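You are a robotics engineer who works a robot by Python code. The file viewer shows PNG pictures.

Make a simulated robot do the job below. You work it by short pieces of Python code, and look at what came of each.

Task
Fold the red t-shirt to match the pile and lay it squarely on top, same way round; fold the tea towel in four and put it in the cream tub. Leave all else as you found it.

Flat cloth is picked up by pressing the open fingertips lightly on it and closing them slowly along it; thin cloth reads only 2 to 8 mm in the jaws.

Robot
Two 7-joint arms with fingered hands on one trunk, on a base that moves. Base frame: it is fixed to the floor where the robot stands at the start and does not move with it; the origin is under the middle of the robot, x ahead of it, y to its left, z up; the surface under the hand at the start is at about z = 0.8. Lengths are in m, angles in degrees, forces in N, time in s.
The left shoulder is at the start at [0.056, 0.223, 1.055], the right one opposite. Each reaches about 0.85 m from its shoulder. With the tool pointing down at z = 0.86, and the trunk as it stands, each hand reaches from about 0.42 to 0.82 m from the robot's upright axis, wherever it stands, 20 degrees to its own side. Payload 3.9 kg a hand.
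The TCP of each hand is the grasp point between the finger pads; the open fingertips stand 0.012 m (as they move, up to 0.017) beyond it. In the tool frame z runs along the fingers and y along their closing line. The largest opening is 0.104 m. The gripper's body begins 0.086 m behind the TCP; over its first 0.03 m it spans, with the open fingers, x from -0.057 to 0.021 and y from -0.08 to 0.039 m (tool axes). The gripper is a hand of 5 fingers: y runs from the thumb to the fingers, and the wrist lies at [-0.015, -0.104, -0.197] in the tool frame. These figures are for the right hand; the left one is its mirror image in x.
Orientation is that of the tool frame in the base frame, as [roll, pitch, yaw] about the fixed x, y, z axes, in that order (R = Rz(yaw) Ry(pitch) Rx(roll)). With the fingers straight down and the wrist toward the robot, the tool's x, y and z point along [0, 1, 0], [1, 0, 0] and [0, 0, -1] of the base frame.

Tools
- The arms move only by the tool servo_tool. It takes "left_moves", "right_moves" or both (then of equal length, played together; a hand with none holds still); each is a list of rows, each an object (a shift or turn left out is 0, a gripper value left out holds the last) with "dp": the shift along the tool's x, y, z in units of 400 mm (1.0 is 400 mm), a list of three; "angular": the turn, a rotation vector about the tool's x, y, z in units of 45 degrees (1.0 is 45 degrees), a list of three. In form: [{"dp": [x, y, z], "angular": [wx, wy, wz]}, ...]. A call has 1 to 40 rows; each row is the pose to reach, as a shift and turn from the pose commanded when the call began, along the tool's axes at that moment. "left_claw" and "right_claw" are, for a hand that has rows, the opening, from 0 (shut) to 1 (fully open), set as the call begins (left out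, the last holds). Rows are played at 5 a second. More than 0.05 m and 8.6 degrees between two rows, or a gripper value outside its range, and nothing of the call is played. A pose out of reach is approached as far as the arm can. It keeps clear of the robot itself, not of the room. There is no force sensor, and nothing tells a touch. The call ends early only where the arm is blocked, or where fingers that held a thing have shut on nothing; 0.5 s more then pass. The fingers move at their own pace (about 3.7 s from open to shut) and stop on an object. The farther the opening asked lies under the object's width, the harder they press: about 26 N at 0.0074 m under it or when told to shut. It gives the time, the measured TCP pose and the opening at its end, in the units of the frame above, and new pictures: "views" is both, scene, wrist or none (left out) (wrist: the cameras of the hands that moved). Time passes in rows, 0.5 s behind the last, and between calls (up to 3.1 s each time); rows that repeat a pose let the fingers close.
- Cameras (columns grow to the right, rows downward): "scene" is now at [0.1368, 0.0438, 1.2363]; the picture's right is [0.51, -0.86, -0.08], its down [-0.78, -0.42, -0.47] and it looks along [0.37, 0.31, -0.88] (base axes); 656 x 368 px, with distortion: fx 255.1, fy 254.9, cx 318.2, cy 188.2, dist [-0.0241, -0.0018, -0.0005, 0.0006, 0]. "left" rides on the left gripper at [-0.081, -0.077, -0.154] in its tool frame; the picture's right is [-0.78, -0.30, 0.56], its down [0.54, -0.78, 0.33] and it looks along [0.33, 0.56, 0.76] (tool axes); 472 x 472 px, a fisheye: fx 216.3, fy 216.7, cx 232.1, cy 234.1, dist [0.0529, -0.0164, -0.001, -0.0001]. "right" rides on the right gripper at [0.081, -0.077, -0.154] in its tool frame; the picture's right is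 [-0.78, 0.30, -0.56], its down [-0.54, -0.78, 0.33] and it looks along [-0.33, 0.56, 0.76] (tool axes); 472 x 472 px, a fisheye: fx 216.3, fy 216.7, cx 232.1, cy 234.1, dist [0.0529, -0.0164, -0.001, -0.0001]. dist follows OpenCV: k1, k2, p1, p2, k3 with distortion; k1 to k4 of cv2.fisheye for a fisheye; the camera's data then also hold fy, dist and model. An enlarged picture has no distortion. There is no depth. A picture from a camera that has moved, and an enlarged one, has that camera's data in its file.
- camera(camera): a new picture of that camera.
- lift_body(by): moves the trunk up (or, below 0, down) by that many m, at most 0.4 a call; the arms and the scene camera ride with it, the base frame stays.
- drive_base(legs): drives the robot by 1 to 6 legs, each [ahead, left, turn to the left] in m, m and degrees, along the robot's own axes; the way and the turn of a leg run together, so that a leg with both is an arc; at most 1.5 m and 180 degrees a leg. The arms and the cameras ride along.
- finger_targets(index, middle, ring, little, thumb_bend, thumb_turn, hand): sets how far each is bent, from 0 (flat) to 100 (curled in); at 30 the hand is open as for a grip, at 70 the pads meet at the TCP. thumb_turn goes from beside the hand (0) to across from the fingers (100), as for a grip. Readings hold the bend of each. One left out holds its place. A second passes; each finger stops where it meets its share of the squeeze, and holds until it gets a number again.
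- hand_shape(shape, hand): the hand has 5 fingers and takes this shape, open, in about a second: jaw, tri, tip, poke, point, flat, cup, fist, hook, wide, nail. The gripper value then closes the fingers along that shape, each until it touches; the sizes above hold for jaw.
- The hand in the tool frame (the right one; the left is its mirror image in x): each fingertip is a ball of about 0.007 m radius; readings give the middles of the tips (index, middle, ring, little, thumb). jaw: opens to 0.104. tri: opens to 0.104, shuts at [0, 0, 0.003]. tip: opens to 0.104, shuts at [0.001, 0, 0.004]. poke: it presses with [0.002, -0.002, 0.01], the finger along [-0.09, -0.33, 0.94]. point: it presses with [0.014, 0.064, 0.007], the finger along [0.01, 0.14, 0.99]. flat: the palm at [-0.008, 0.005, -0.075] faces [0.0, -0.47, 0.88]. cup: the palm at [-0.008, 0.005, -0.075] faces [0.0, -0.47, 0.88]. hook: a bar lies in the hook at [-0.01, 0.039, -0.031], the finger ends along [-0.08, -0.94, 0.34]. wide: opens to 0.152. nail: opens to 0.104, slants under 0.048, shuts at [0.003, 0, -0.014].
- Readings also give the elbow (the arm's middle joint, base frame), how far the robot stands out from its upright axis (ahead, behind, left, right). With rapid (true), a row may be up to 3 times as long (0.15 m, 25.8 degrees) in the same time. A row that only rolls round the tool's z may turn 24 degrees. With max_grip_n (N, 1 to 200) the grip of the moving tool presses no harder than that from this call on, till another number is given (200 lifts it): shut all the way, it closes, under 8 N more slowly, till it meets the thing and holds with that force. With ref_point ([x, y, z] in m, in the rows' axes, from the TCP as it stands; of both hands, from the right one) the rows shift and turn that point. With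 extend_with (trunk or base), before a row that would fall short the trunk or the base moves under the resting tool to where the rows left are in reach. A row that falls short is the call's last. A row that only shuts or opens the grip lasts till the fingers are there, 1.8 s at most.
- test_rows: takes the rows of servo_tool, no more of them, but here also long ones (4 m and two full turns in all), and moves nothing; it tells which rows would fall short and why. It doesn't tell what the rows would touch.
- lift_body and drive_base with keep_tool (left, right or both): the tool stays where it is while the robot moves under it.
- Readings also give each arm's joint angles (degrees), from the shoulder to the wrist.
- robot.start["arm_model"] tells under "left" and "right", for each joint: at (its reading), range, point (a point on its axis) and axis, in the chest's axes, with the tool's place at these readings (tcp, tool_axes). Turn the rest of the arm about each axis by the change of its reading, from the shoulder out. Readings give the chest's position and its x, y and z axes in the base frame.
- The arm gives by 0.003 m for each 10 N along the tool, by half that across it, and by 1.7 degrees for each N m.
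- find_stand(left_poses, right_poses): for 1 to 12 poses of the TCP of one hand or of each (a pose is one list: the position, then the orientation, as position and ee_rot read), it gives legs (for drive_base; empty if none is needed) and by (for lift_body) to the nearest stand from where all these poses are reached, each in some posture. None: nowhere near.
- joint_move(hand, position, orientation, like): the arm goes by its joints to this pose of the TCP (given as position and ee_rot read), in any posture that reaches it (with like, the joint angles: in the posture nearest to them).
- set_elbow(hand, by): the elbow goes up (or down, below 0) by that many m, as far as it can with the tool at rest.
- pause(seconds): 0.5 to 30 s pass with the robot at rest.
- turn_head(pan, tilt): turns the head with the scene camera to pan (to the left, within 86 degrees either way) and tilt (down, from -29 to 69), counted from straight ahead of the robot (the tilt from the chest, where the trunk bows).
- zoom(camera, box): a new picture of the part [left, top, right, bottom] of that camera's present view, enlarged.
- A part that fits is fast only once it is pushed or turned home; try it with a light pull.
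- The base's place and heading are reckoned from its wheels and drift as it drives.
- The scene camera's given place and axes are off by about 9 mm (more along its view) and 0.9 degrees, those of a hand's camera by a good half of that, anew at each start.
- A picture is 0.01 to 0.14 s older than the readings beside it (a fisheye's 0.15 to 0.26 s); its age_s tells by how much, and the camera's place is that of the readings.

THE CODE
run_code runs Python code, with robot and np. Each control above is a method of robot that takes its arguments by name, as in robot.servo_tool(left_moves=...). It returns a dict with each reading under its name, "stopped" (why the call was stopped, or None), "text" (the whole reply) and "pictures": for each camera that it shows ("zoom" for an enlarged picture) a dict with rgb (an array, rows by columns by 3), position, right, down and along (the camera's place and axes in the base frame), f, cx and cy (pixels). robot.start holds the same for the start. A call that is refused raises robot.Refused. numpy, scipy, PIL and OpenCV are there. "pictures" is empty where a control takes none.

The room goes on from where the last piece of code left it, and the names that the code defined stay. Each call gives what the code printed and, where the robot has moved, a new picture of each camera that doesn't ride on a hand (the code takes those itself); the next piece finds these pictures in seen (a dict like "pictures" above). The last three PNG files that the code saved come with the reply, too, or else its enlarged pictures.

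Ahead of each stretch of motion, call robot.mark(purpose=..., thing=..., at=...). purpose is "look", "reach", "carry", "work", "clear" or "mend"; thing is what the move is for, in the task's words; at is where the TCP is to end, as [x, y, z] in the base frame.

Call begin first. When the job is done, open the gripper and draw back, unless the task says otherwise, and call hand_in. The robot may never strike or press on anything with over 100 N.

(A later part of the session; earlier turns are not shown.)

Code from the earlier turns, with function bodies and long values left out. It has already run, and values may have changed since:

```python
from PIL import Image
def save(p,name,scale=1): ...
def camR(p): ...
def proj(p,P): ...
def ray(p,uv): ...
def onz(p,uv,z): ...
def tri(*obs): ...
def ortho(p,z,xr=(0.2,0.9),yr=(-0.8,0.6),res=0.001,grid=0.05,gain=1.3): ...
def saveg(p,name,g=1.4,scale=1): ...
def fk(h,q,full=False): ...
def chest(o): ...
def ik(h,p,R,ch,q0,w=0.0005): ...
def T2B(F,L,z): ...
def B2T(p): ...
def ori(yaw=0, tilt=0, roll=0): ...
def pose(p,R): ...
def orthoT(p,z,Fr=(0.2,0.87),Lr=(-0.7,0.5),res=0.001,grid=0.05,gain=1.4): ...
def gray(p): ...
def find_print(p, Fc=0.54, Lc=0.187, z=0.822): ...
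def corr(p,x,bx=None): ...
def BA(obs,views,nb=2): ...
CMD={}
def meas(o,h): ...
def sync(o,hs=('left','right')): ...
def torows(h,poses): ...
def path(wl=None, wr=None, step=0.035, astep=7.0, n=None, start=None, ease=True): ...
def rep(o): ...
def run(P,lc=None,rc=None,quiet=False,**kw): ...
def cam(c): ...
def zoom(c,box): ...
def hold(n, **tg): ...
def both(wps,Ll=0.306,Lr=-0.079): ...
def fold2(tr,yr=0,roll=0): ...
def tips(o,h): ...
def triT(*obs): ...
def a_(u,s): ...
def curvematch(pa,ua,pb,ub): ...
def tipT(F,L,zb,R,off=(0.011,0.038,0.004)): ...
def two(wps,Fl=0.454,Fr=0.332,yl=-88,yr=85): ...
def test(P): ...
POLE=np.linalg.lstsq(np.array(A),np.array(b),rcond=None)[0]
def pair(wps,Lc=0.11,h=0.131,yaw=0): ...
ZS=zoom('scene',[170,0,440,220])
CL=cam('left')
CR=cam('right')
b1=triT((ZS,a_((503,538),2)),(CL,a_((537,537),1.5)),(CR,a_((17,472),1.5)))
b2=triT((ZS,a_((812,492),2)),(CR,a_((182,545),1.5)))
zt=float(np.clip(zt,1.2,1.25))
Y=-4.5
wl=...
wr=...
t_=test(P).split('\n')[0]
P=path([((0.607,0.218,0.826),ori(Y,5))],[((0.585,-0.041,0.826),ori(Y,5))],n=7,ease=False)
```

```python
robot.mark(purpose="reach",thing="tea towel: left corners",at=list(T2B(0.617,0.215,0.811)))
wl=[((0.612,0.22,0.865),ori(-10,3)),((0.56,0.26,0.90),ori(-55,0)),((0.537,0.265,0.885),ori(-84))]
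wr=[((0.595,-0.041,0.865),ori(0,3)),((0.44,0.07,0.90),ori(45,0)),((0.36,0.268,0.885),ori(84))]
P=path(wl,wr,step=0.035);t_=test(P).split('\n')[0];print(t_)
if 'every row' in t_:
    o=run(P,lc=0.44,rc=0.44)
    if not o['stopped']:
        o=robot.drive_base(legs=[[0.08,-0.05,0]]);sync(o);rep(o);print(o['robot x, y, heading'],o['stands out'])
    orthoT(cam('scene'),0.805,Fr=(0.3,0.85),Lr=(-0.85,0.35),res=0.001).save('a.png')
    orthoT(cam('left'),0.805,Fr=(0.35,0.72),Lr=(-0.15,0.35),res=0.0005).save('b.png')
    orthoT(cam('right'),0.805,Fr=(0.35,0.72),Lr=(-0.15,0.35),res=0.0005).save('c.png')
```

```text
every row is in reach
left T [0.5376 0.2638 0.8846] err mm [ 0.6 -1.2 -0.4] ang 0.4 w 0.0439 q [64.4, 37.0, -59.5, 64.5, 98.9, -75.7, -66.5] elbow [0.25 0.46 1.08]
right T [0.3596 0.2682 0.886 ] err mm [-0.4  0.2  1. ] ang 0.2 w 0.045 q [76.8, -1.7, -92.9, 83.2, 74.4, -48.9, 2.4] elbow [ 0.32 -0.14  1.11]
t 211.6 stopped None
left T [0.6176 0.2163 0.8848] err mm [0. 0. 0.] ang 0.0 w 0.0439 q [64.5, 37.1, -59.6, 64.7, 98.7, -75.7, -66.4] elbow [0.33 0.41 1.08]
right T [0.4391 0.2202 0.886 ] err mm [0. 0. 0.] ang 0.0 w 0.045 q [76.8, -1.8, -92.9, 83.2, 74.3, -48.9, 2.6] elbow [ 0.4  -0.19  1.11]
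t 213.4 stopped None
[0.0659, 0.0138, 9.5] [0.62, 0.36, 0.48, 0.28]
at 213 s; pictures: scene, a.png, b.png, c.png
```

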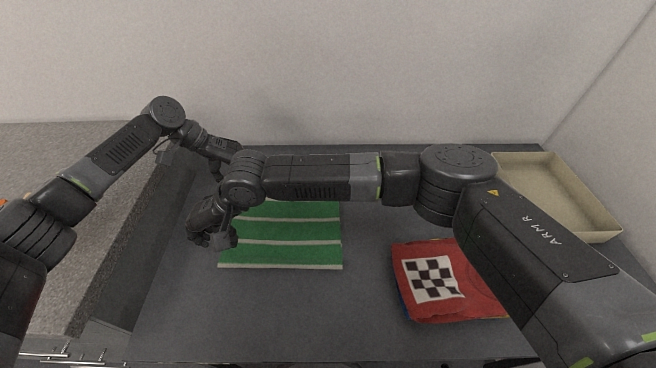

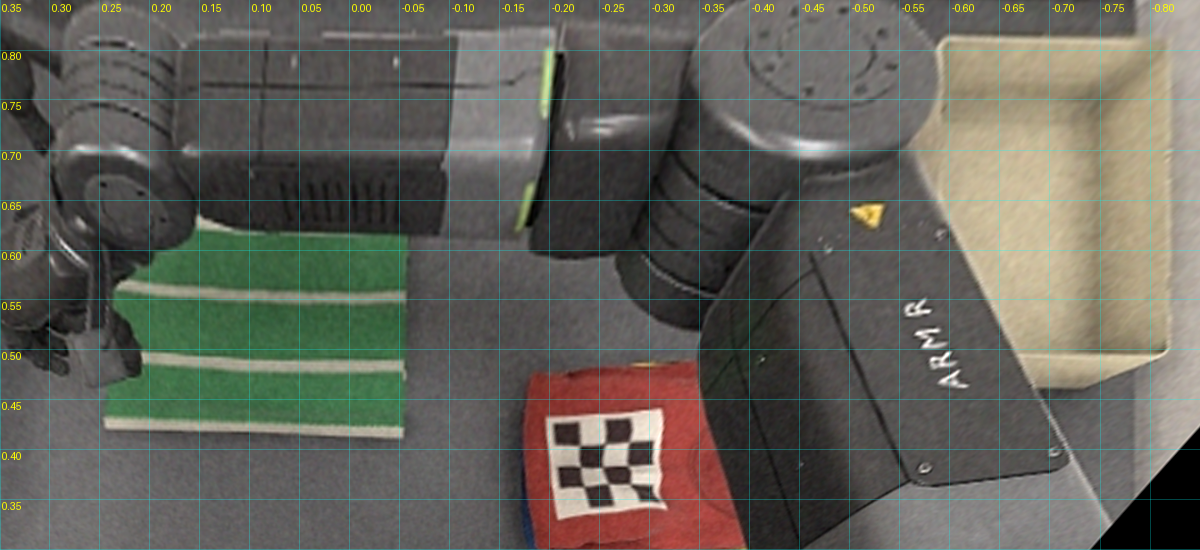

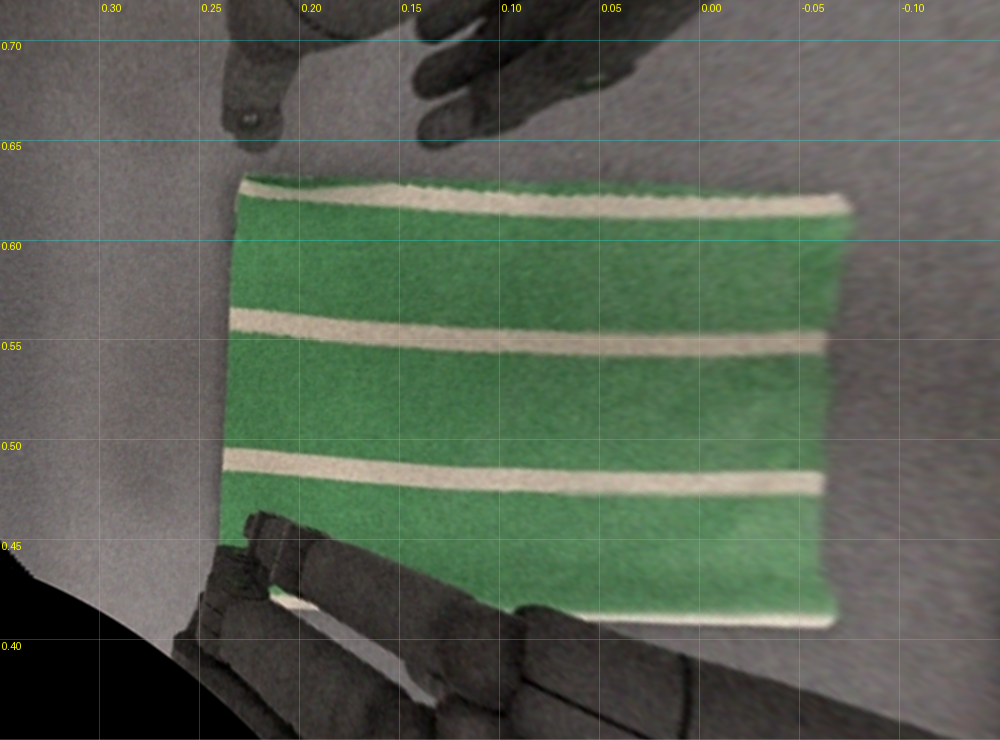

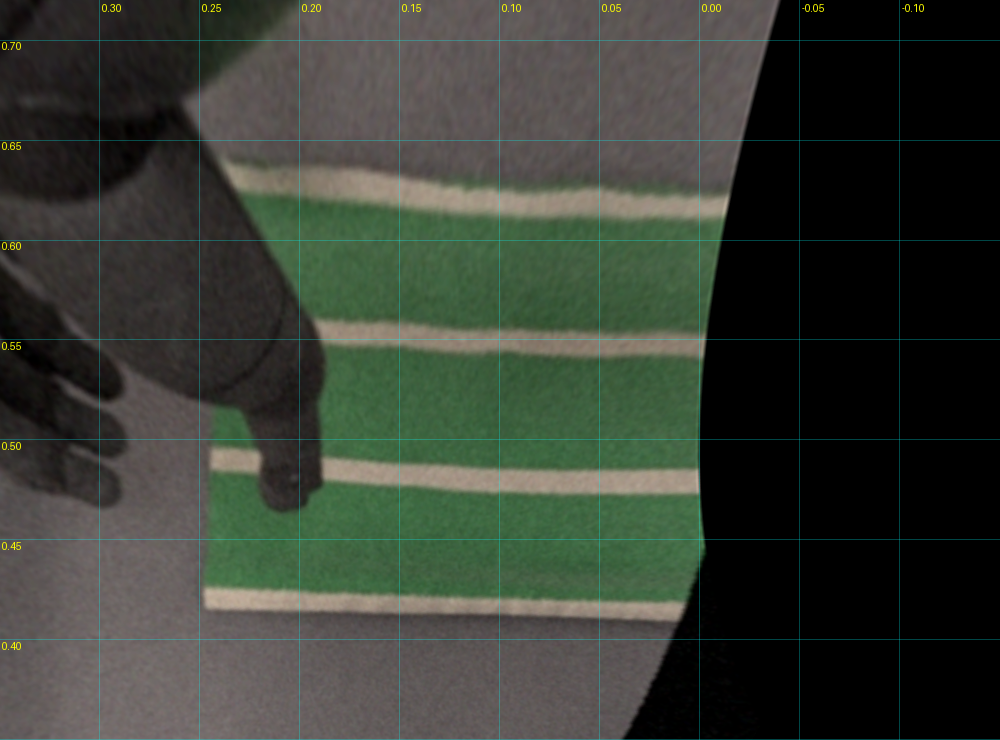

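```python
RL=ori(-88,2);RR=ori(85,-1)
P=path([((0.612,0.2115,0.835),RL),((0.612,0.2115,0.8102),RL)],[((0.437,0.2235,0.835),RR),((0.437,0.2235,0.8104),RR)],step=0.016)
o=run(P);print(tips(o,'left'),tips(o,'right'))
saveg(zoom('left',[160,170,340,350]),'a.png',1.7,1.3)
P={'left':[(T2B(0.612,0.2115-0.0023*min(i,8),0.8102),RL) for i in range(1,11)],'right':[(T2B(0.437,0.2235-0.0023*min(i,8),0.8104),RR) for i in range(1,11)]}
o=run(P,lc=0,rc=0);print(tips(o,'left'),tips(o,'right'))
saveg(zoom('left',[160,170,340,350]),'b.png',1.7,1.6);saveg(zoom('right',[130,180,310,360]),'c.png',1.7,1.6)
```

```text
left T [0.6119 0.2109 0.8128] err mm [-0.1 -0.6  2.6] ang 0.3 w 0.0443 q [58.7, 32.6, -59.0, 55.8, 99.2, -73.1, -78.7] elbow [0.33 0.39 1.05]
right T [0.4371 0.2234 0.8126] err mm [ 0.1 -0.1  2.2] ang 0.3 w 0.0457 q [67.4, -4.0, -93.9, 75.4, 69.5, -46.0, -4.4] elbow [ 0.38 -0.17  1.06]
t 215.2 stopped None
left gap index 0.0611 middle 0.0616 z [0.0039 0.004  0.0002 0.0021] right gap index 0.0591 middle 0.0600 z [ 0.004   0.0041 -0.0002  0.0034]
left T [0.6128 0.193  0.8131] err mm [ 0.8 -0.1  2.9] ang 0.3 w 0.0 q [58.8, 31.2, -59.2, 56.5, 98.3, -72.2, -76.8] elbow [0.33 0.38 1.05]
right T [0.4371 0.2065 0.8135] err mm [0.1 1.4 3.1] ang 0.4 w 0.0 q [67.4, -0.9, -93.7, 78.9, 69.0, -46.2, -4.0] elbow [ 0.38 -0.19  1.06]
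t 217.7 stopped None
left gap index 0.0143 middle 0.0153 z [ 0.0037  0.002  -0.0002  0.0027] right gap index 0.0185 middle 0.0188 z [0.004  0.0052 0.001  0.003 ]
at 218 s; pictures: scene, a.png, b.png, c.png
```

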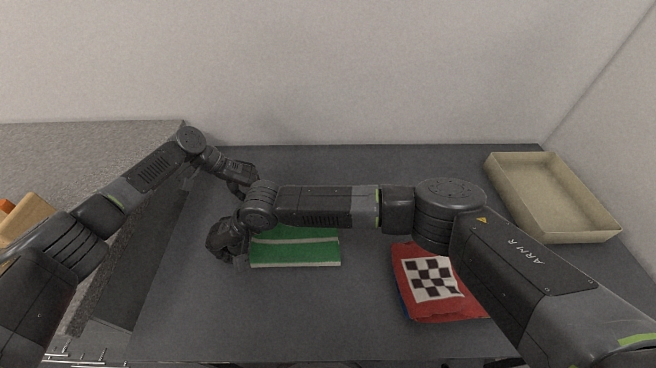

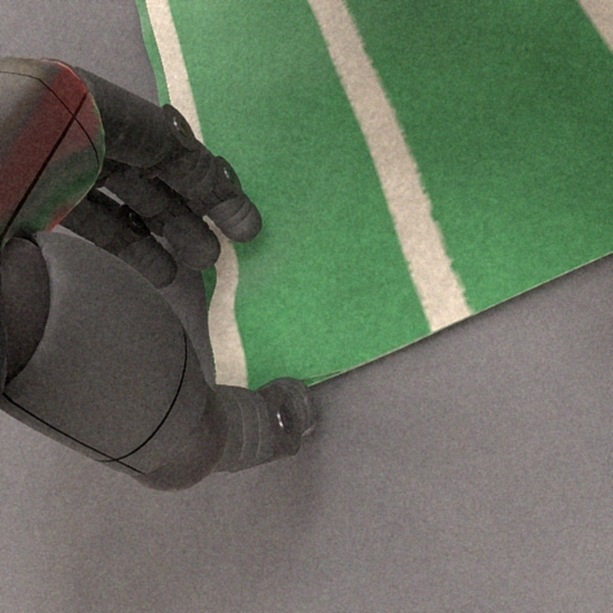

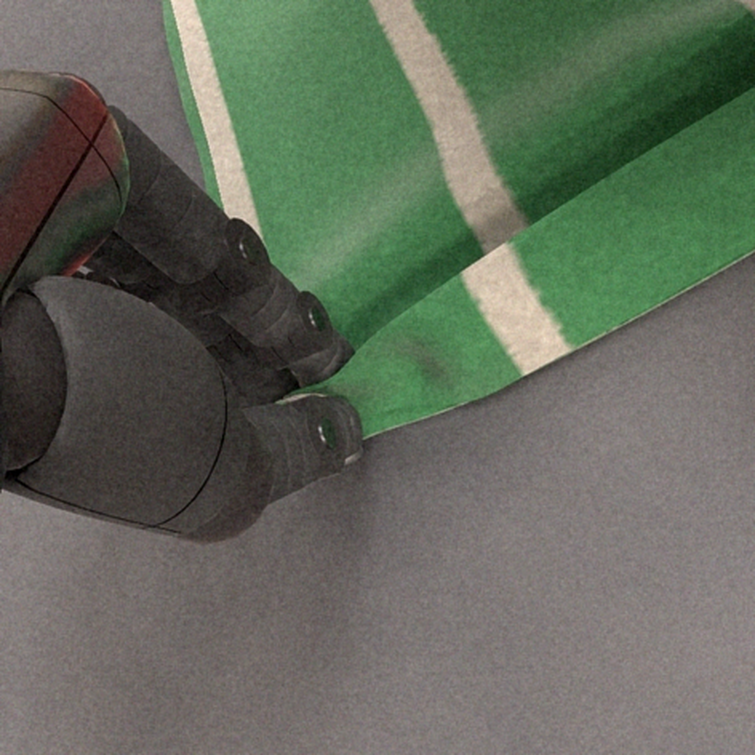

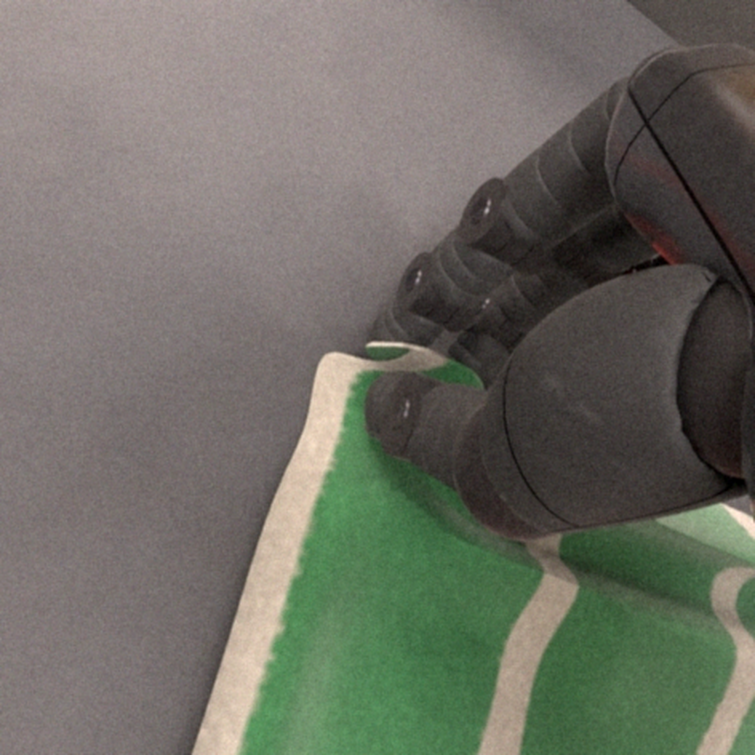

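```python
robot.mark(purpose="work",thing="tea towel: second fold",at=list(T2B(0.428,-0.015,0.824)))
wl=[((0.611,0.18,0.845),ori(-88,0)),((0.609,0.14,0.887),ori(-88,-3)),((0.606,0.085,0.908),ori(-88,-6))]
wr=[((0.436,0.193,0.845),ori(85,1)),((0.434,0.152,0.887),ori(85,4)),((0.432,0.095,0.908),ori(85,8))]
P=path(wl,wr,step=0.018);t_=test(P).split('\n')[0];print(t_)
if 'every row' in t_:
    o=run(P);print(tips(o,'left'),tips(o,'right'))
    saveg(cam('left'),'a.png',1.5,1.9);saveg(cam('right'),'b.png',1.5,1.9)
```

```text
every row is in reach
left T [0.6063 0.0841 0.9077] err mm [ 0.3 -0.9 -0.3] ang 0.3 w 0.0 q [69.7, 23.8, -65.2, 69.2, 89.3, -76.0, -49.8] elbow [0.37 0.35 1.09]
right T [0.4321 0.0937 0.9077] err mm [ 0.1 -1.3 -0.3] ang 0.2 w 0.0 q [71.4, 24.7, -86.2, 107.3, 74.4, -46.0, -4.3] elbow [ 0.37 -0.34  1.09]
t 221.2 stopped None
left gap index 0.0133 middle 0.0140 z [ 0.0037  0.0029 -0.0002  0.0031] right gap index 0.0138 middle 0.0127 z [0.0056 0.0053 0.001  0.0027]
at 222 s; pictures: scene, a.png, b.png
```

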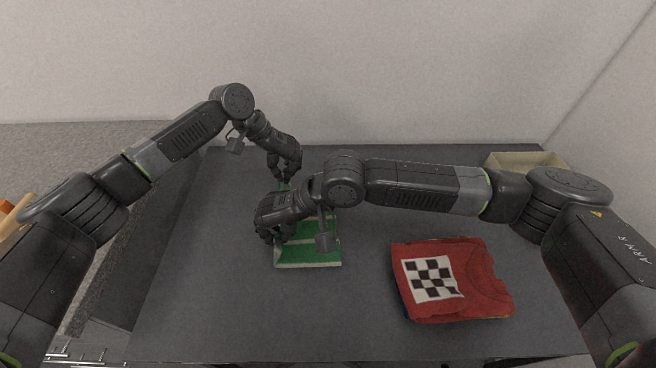

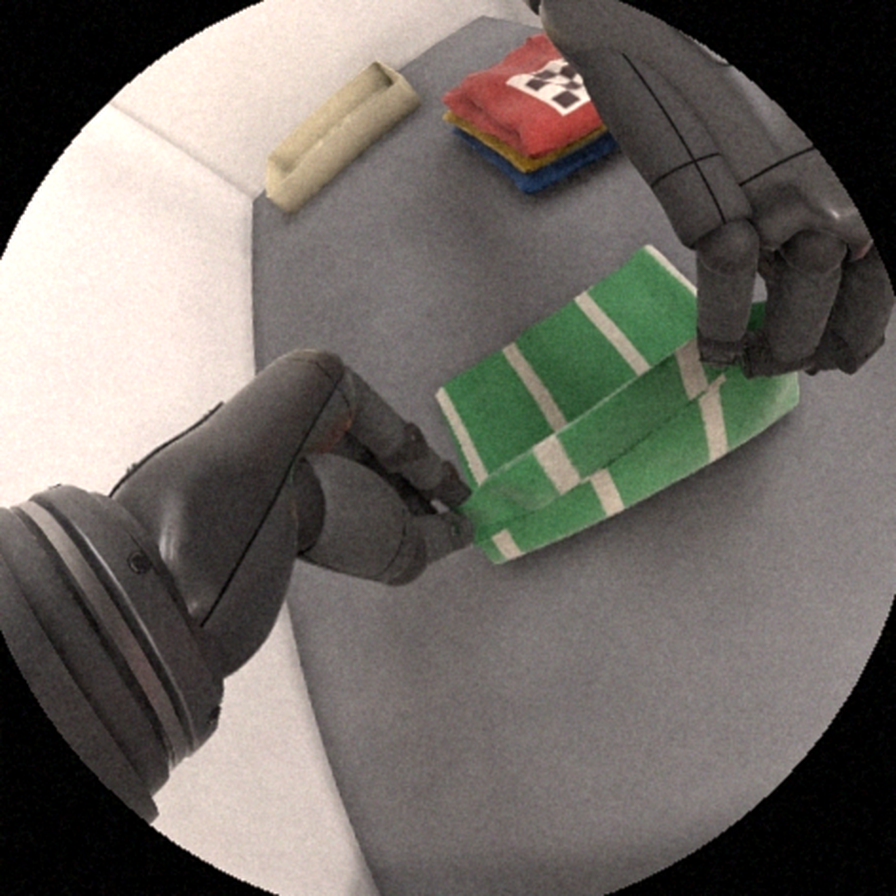

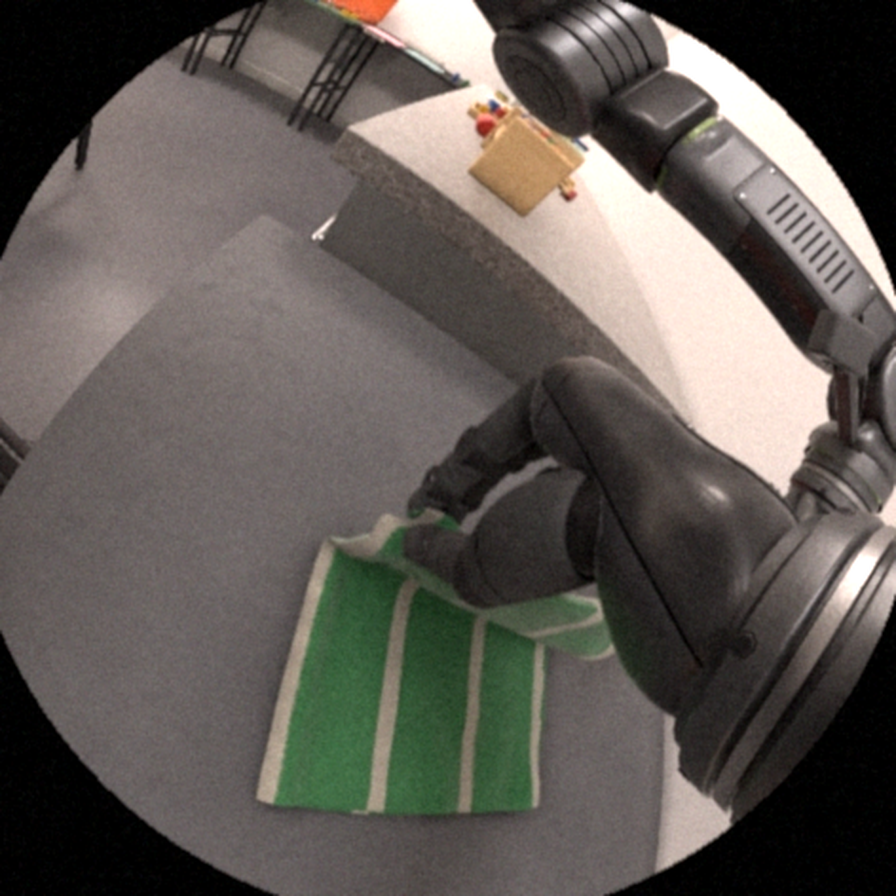

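```python
print(CMD)
p=cam('scene'); saveg(p,'a.png',1.0,2)
pl=cam('left'); saveg(pl,'b.png',1.0,2)
pr=cam('right'); saveg(pr,'c.png',1.0,2)
```

```text
{'left': (array([0.58366003, 0.18385313, 0.908     ]), array([[ 9.79924705e-01,  1.98275776e-01, -2.08396238e-02],
       [ 1.99367934e-01, -9.74556575e-01,  1.02430023e-01],
       [ 5.20417043e-18, -1.04528463e-01, -9.94521895e-01]])), 'right': (array([0.41039586, 0.1649977 , 0.908     ]), array([[-9.96917334e-01, -7.76955372e-02, -1.09193957e-02],
       [-7.84590957e-02,  9.87215403e-01,  1.38744077e-01],
       [ 2.60208521e-18,  1.39173101e-01, -9.90268069e-01]]))}
at 222 s; pictures: a.png, b.png, c.png
```

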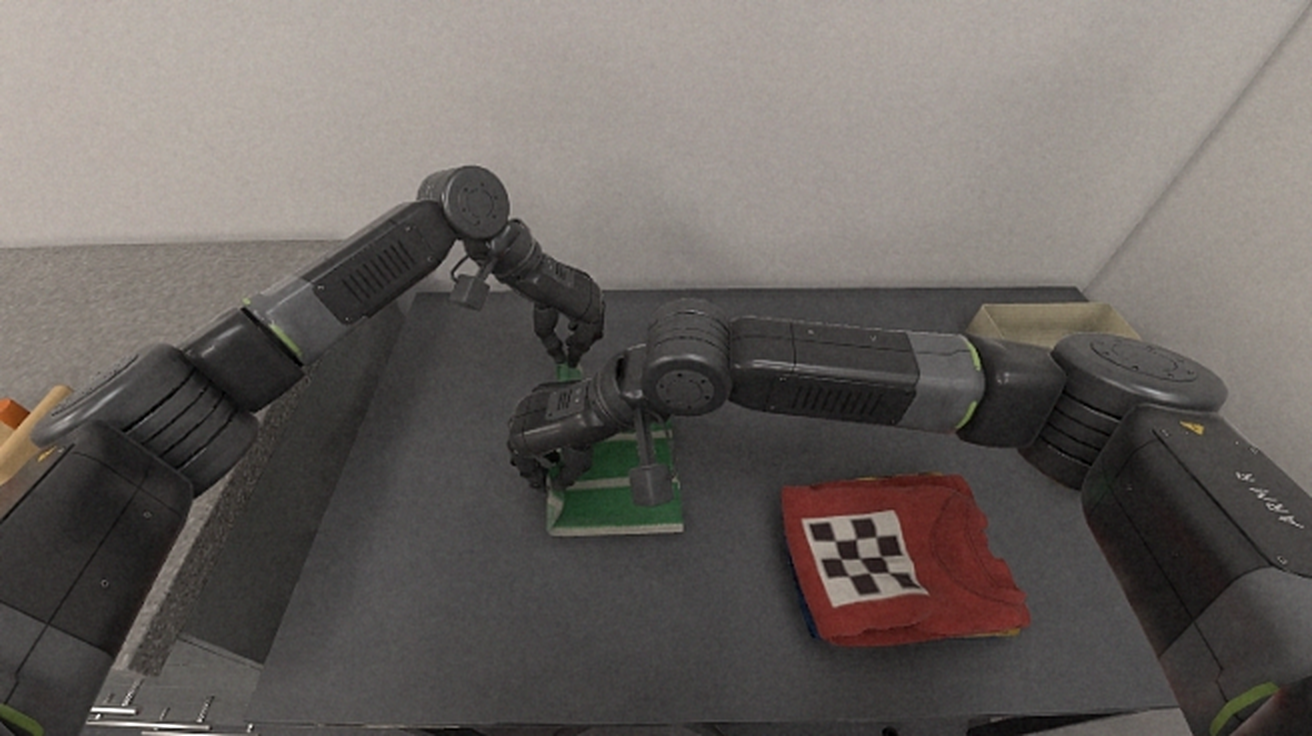

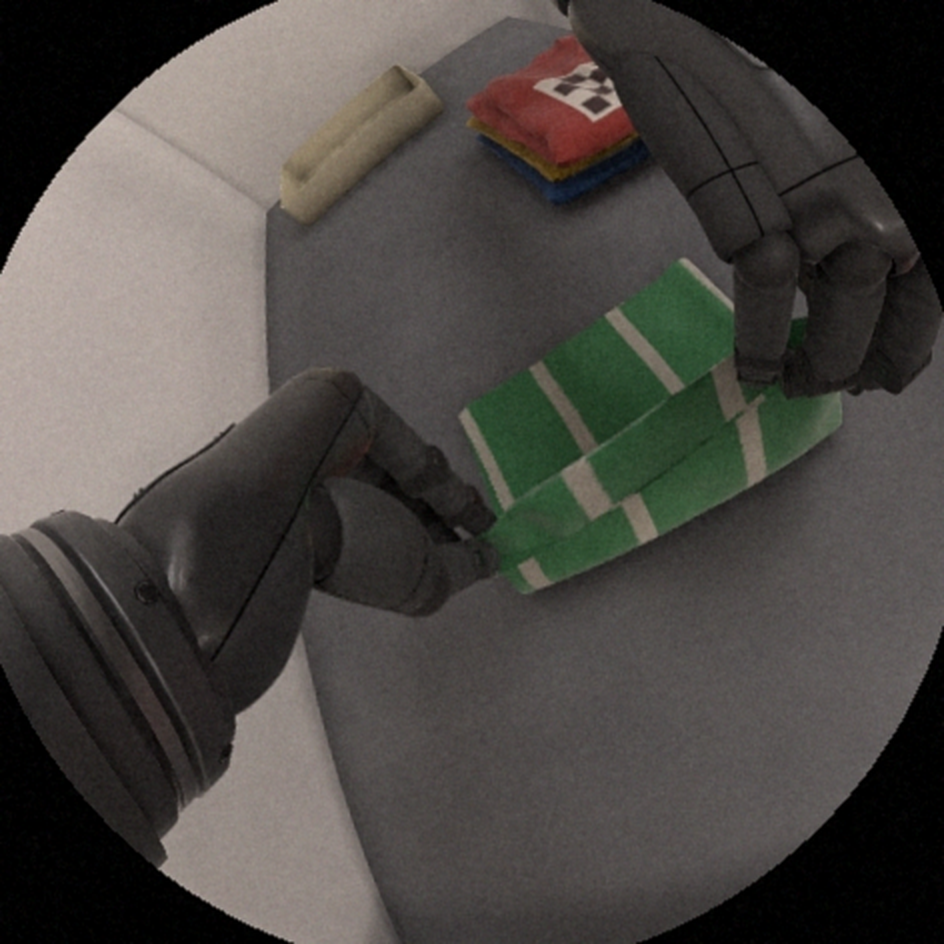

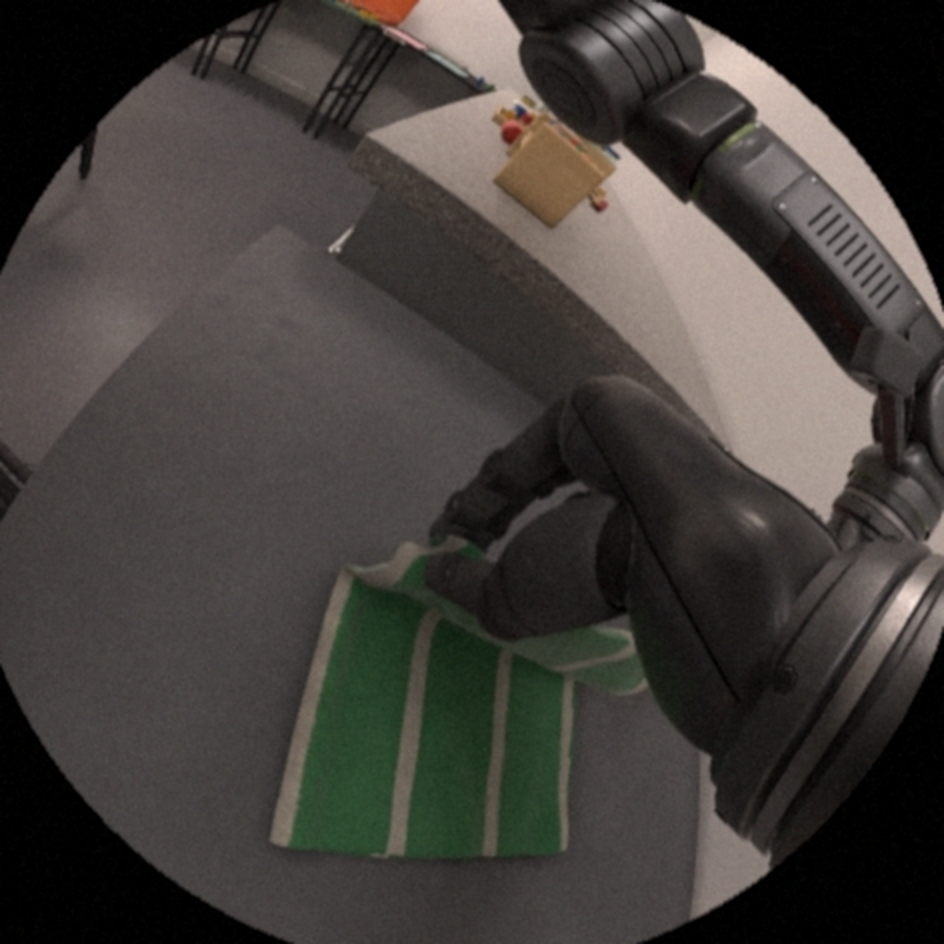

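```python
wl=[((0.604,0.035,0.892),ori(-88,-8)),((0.602,-0.004,0.860),ori(-88,-10)),((0.60,-0.020,0.830),ori(-88,-12))]
wr=[((0.431,0.043,0.892),ori(85,11)),((0.429,0.003,0.860),ori(85,13)),((0.428,-0.014,0.830),ori(85,15))]
P=path(wl,wr,step=0.022)
tx=test(P); print(tx[:300])
if 'every row is in reach' in tx:
    robot.mark(purpose='work',thing='tea towel: second fold',at=list(T2B(0.428,-0.014,0.830)))
    o=run(P); print(tips(o,'left'),tips(o,'right'))
    pl=cam('left'); pr=cam('right'); ps=cam('scene')
    saveg(pl,'b.png',1.3,2); saveg(pr,'c.png',1.3,2)
    A=[orthoT(p,0.81,Fr=(0.35,0.70),Lr=(-0.15,0.17),res=0.0007) for p in (ps,pl,pr)]
    W=Image.new('RGB',(sum(a.width for a in A),A[0].height)); x=0
    for a in A: W.paste(a,(x,0)); x+=a.width
    W.save('a.png')
```

```text
every row is in reach
left fingertips at the last pose, as now bent (base frame): [[0.59, 0.076, 0.826], [0.608, 0.08, 0.827], [0.622, 0.084, 0.83], [0.638, 0.083, 0.841], [0.593, 0.091, 0.829]]
right fingertips at the last pose, as now bent (base frame): [[0.418, 0.062, 0.826], [0.431, 0.062, 0.826
left T [ 0.6001 -0.0204  0.8302] err mm [ 0.1 -0.4  0.2] ang 0.2 w 0.0 q [68.0, 5.9, -73.1, 54.2, 81.0, -69.2, -46.3] elbow [0.39 0.24 1.07]
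right T [ 0.4283 -0.014   0.8296] err mm [ 0.3  0.  -0.4] ang 0.3 w 0.0 q [59.5, 44.0, -87.8, 108.4, 89.9, -31.3, -36.1] elbow [ 0.3  -0.43  1.06]
t 224.6 stopped None
left gap index 0.0133 middle 0.0131 z [ 0.0037  0.0044 -0.0002  0.0031] right gap index 0.0138 middle 0.0127 z [0.0056 0.0053 0.001  0.0027]
at 225 s; pictures: scene, b.png, c.png, a.png
```

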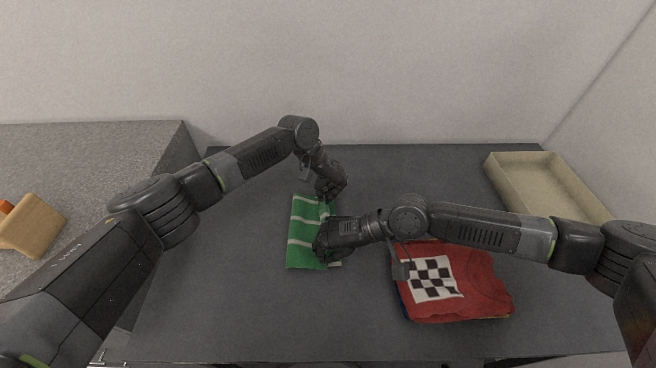

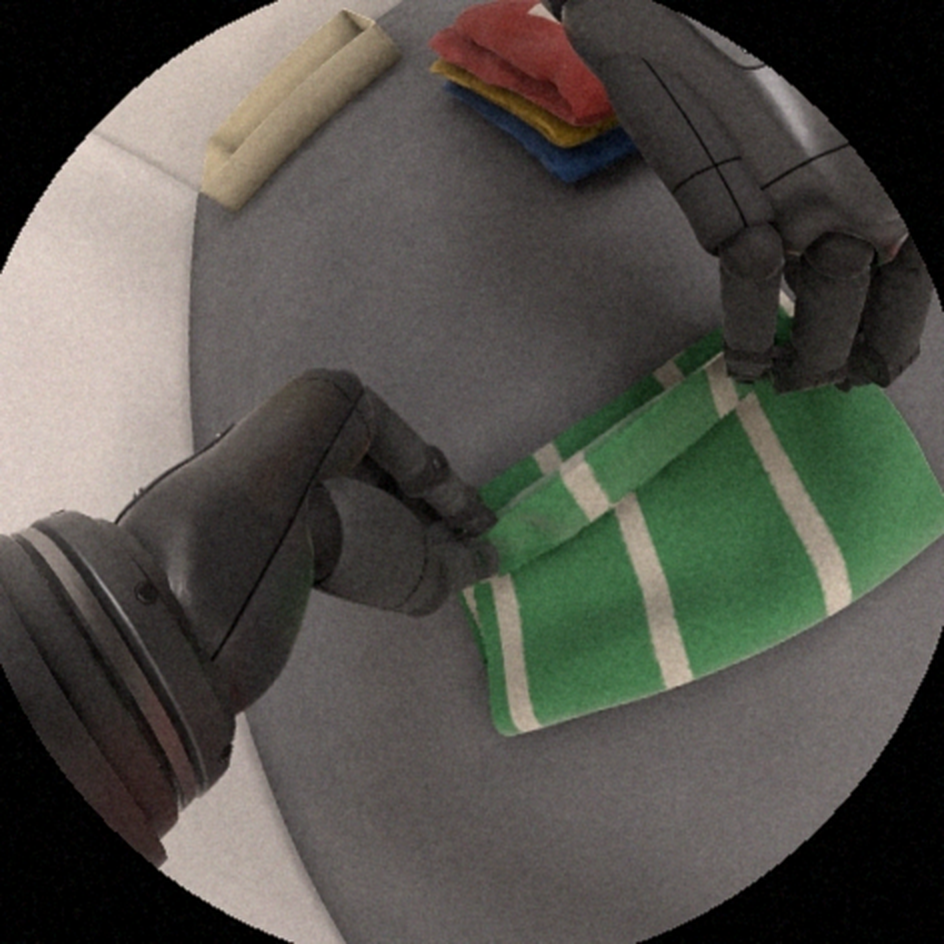

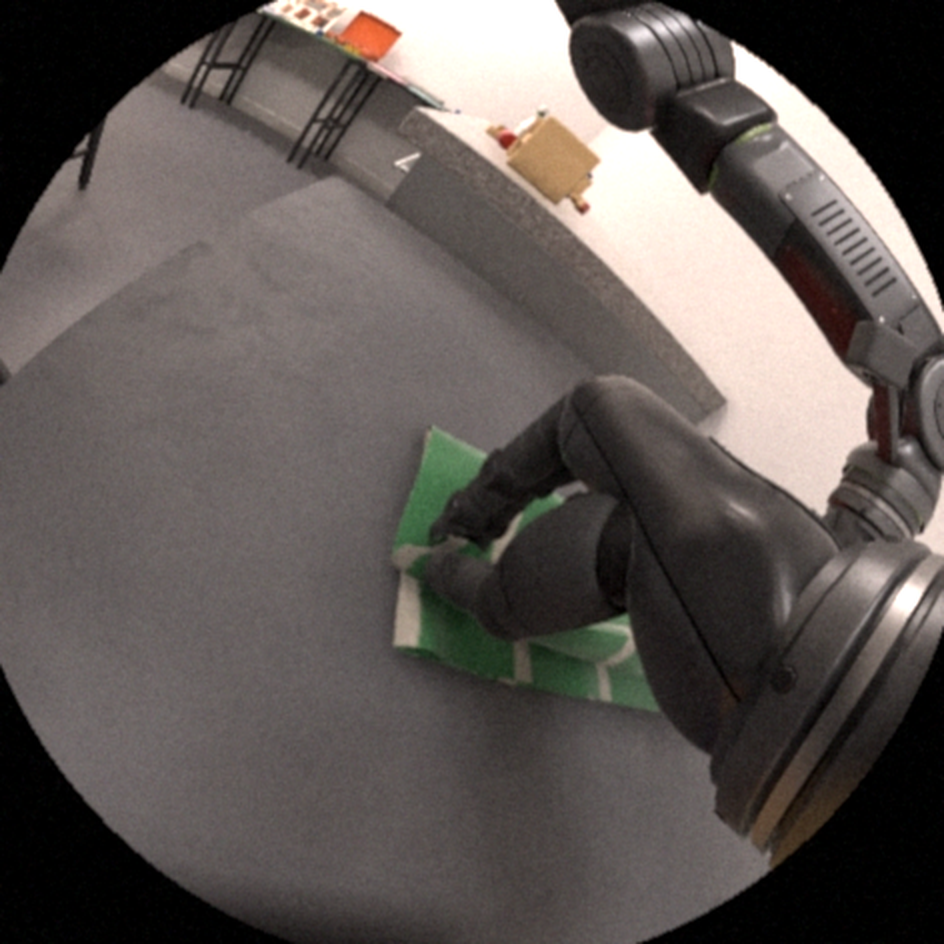

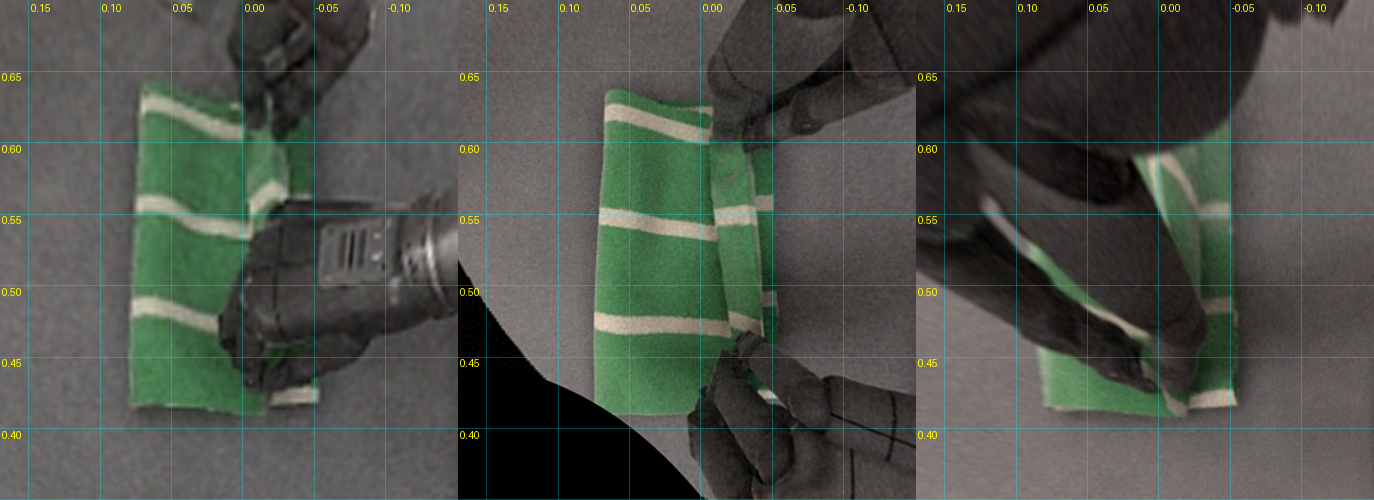

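```python
zl=zoom('left',[220,150,420,350]); saveg(zl,'b.png',1.4,1.5); print(zl['rgb'].shape)
zs=zoom('scene',[270,185,370,275]); saveg(zs,'a.png',1.4,1.5); print(zs['rgb'].shape)
zr=zoom('right',[180,200,340,360]); saveg(zr,'c.png',1.2,1.5); print(zr['rgb'].shape)
```

```text
(472, 472, 3)
(373, 656, 3)
(472, 472, 3)
at 226 s; pictures: b.png, a.png, c.png
```

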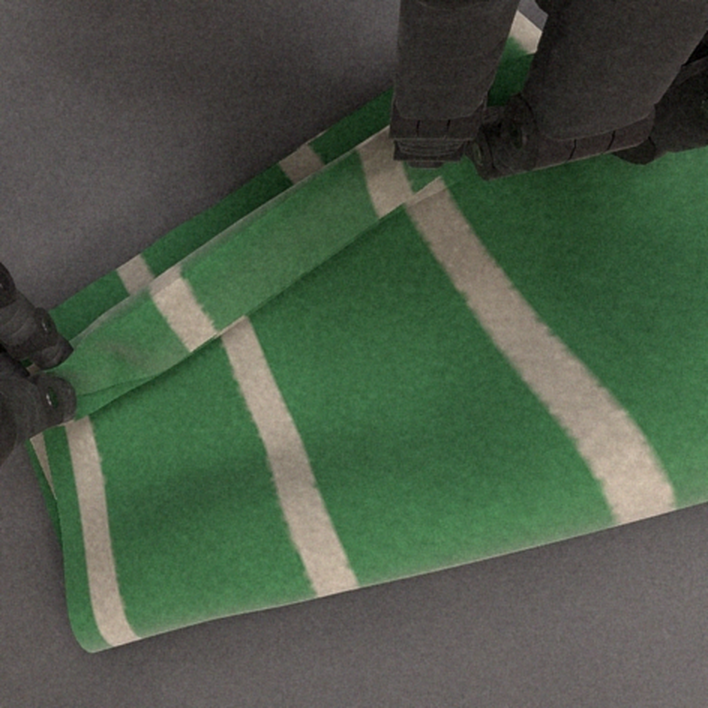

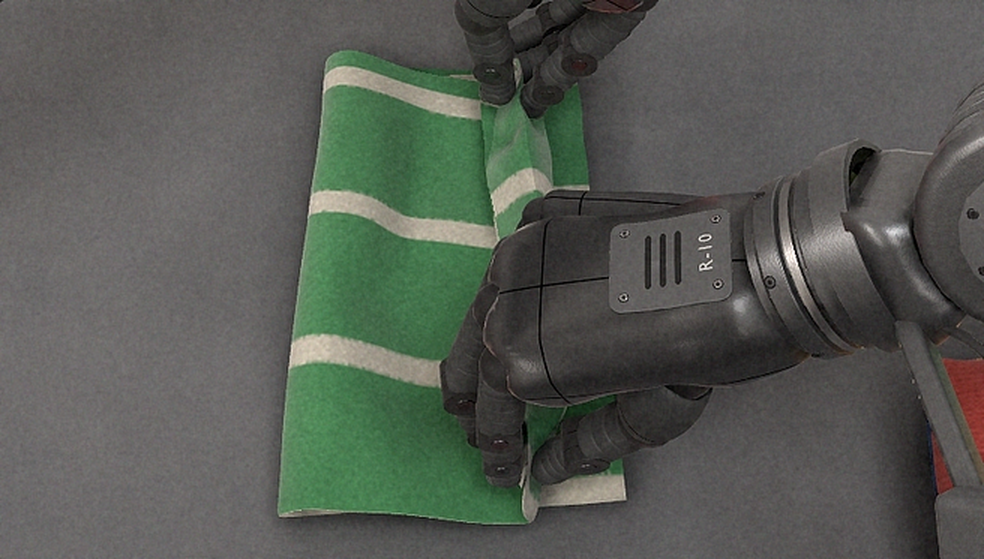

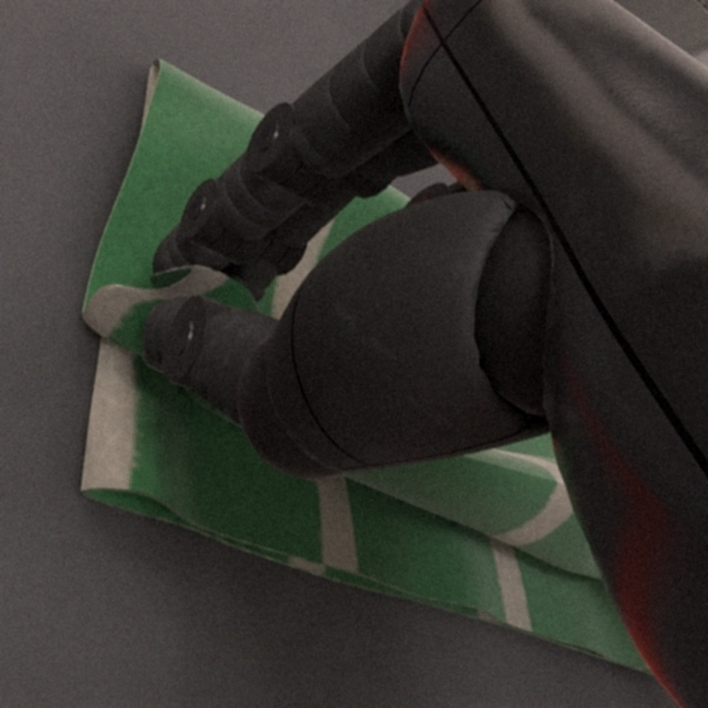

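```python
print('hem s2',triT((zl,a_((205,343),1.5)),(zs,a_((497,210),1.5))))
print('bottom edge s2',triT((zl,a_((129,262),1.5)),(zr,a_((518,628),1.5))))
print('bottom edge s3',triT((zl,a_((295,155),1.5)),(zr,a_((340,570),1.5))))
print('near right corner',triT((zs,a_((626,500),1.5)),(zr,a_((84,490),1.5))))
print('near fold corner',triT((zs,a_((280,515),1.5)),(zr,a_((157,61),1.5))))
print('near curl',triT((zs,a_((528,522),1.5)),(zr,a_((86,320),1.5))))
print('far fold corner',triT((zs,a_((330,55),1.5)),(zl,a_((85,648),1.5))))
for z in (0.806,0.812,0.82):
    print(z,[B2T(onz(zs,a_(u,1.5),z)).round(3) for u in [(280,512),(292,350),(310,200),(326,75),(582,85),(590,190),(626,500)]])
    print('  L',[B2T(onz(zl,a_(u,1.5),z)).round(3) for u in [(122,642),(337,592),(645,517)]])
```

```text
hem s2 (array([ 0.547, -0.008,  0.816]), array([0.0005, 0.0005]))
bottom edge s2 (array([ 0.558, -0.05 ,  0.808]), array([0.0008, 0.0008]))
bottom edge s3 (array([ 0.49 , -0.052,  0.808]), array([0.0006, 0.0006]))
near right corner (array([ 0.419, -0.054,  0.807]), array([0.0001, 0.0001]))
near fold corner (array([0.415, 0.078, 0.81 ]), array([0.0001, 0.0001]))
near curl (array([ 0.412, -0.016,  0.806]), array([0.0002, 0.0002]))
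far fold corner (array([0.635, 0.067, 0.813]), array([0.0022, 0.0022]))
0.806 [array([0.418, 0.078, 0.806]), array([0.487, 0.078, 0.806]), array([0.56 , 0.074, 0.806]), array([0.63 , 0.071, 0.806]), array([ 0.621, -0.049,  0.806]), array([ 0.563, -0.049,  0.806]), array([ 0.42 , -0.054,  0.806])]
  L [array([0.623, 0.068, 0.806]), array([0.55 , 0.072, 0.806]), array([0.476, 0.076, 0.806])]
0.812 [array([0.415, 0.077, 0.812]), array([0.483, 0.077, 0.812]), array([0.556, 0.074, 0.812]), array([0.626, 0.07 , 0.812]), array([ 0.617, -0.048,  0.812]), array([ 0.559, -0.048,  0.812]), array([ 0.417, -0.053,  0.812])]
  L [array([0.62 , 0.066, 0.812]), array([0.549, 0.07 , 0.812]), array([0.477, 0.074, 0.812])]
0.82 [array([0.412, 0.076, 0.82 ]), array([0.479, 0.076, 0.82 ]), array([0.551, 0.073, 0.82 ]), array([0.619, 0.069, 0.82 ]), array([ 0.61 , -0.048,  0.82 ]), array([ 0.553, -0.048,  0.82 ]), array([ 0.414, -0.052,  0.82 ])]
  L [array([0.615, 0.064, 0.82 ]), array([0.548, 0.068, 0.82 ]), array([0.479, 0.072, 0.82 ])]
at 226 s; pictures: none, as the robot has not moved
```

```python
wl=[((0.604,0.025,0.875),ori(-88,-9)),((0.608,0.088,0.898),ori(-88,-7)),((0.609,0.078,0.880),ori(-88,-8)),((0.609,0.045,0.856),ori(-88,-10)),((0.609,0.022,0.829),ori(-88,-12))]
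wr=[((0.431,0.028,0.875),ori(85,12)),((0.434,0.088,0.900),ori(85,10)),((0.435,0.076,0.882),ori(85,11)),((0.435,0.041,0.857),ori(85,13)),((0.435,0.016,0.829),ori(85,15))]
P=path(wl,wr,step=0.02)
tx=test(P); print(tx[:30],len(P['left']))
def look3(z=0.81,Fr=(0.35,0.70),Lr=(-0.15,0.17),res=0.0007,name='a.png'):
    pl=cam('left'); pr=cam('right'); ps=cam('scene')
    A=[orthoT(p,z,Fr=Fr,Lr=Lr,res=res) for p in (ps,pl,pr)]
    W=Image.new('RGB',(sum(a.width for a in A),A[0].height)); x=0
    for a in A: W.paste(a,(x,0)); x+=a.width
    W.save(name); return ps,pl,pr
if 'every row is in reach' in tx:
    robot.mark(purpose='mend',thing='tea towel: second fold, set the crease in the middle',at=list(T2B(0.435,0.016,0.829)))
    o=run(P); print(tips(o,'left'),tips(o,'right'))
    ps,pl,pr=look3()
    zl=zoom('left',[220,150,420,350]); saveg(zl,'b.png',1.4,1.5)
    zs=zoom('scene',[260,185,360,275]); saveg(zs,'c.png',1.4,1.5)
```

```text
every row is in reach
left fin 15
left T [0.6094 0.0216 0.8294] err mm [ 0.4 -0.4  0.4] ang 0.2 w 0.0 q [67.4, 10.6, -71.4, 55.8, 81.7, -70.7, -49.8] elbow [0.38 0.27 1.07]
right T [0.4355 0.0163 0.8286] err mm [ 0.5  0.3 -0.4] ang 0.2 w 0.0 q [60.2, 38.9, -88.2, 105.9, 85.6, -31.0, -31.2] elbow [ 0.31 -0.41  1.06]
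t 229.1 stopped None
left gap index 0.0125 middle 0.0123 z [ 0.0037  0.0044 -0.0002  0.003 ] right gap index 0.0138 middle 0.0127 z [0.0056 0.0053 0.001  0.0027]
at 229 s; pictures: scene, a.png, b.png, c.png
```

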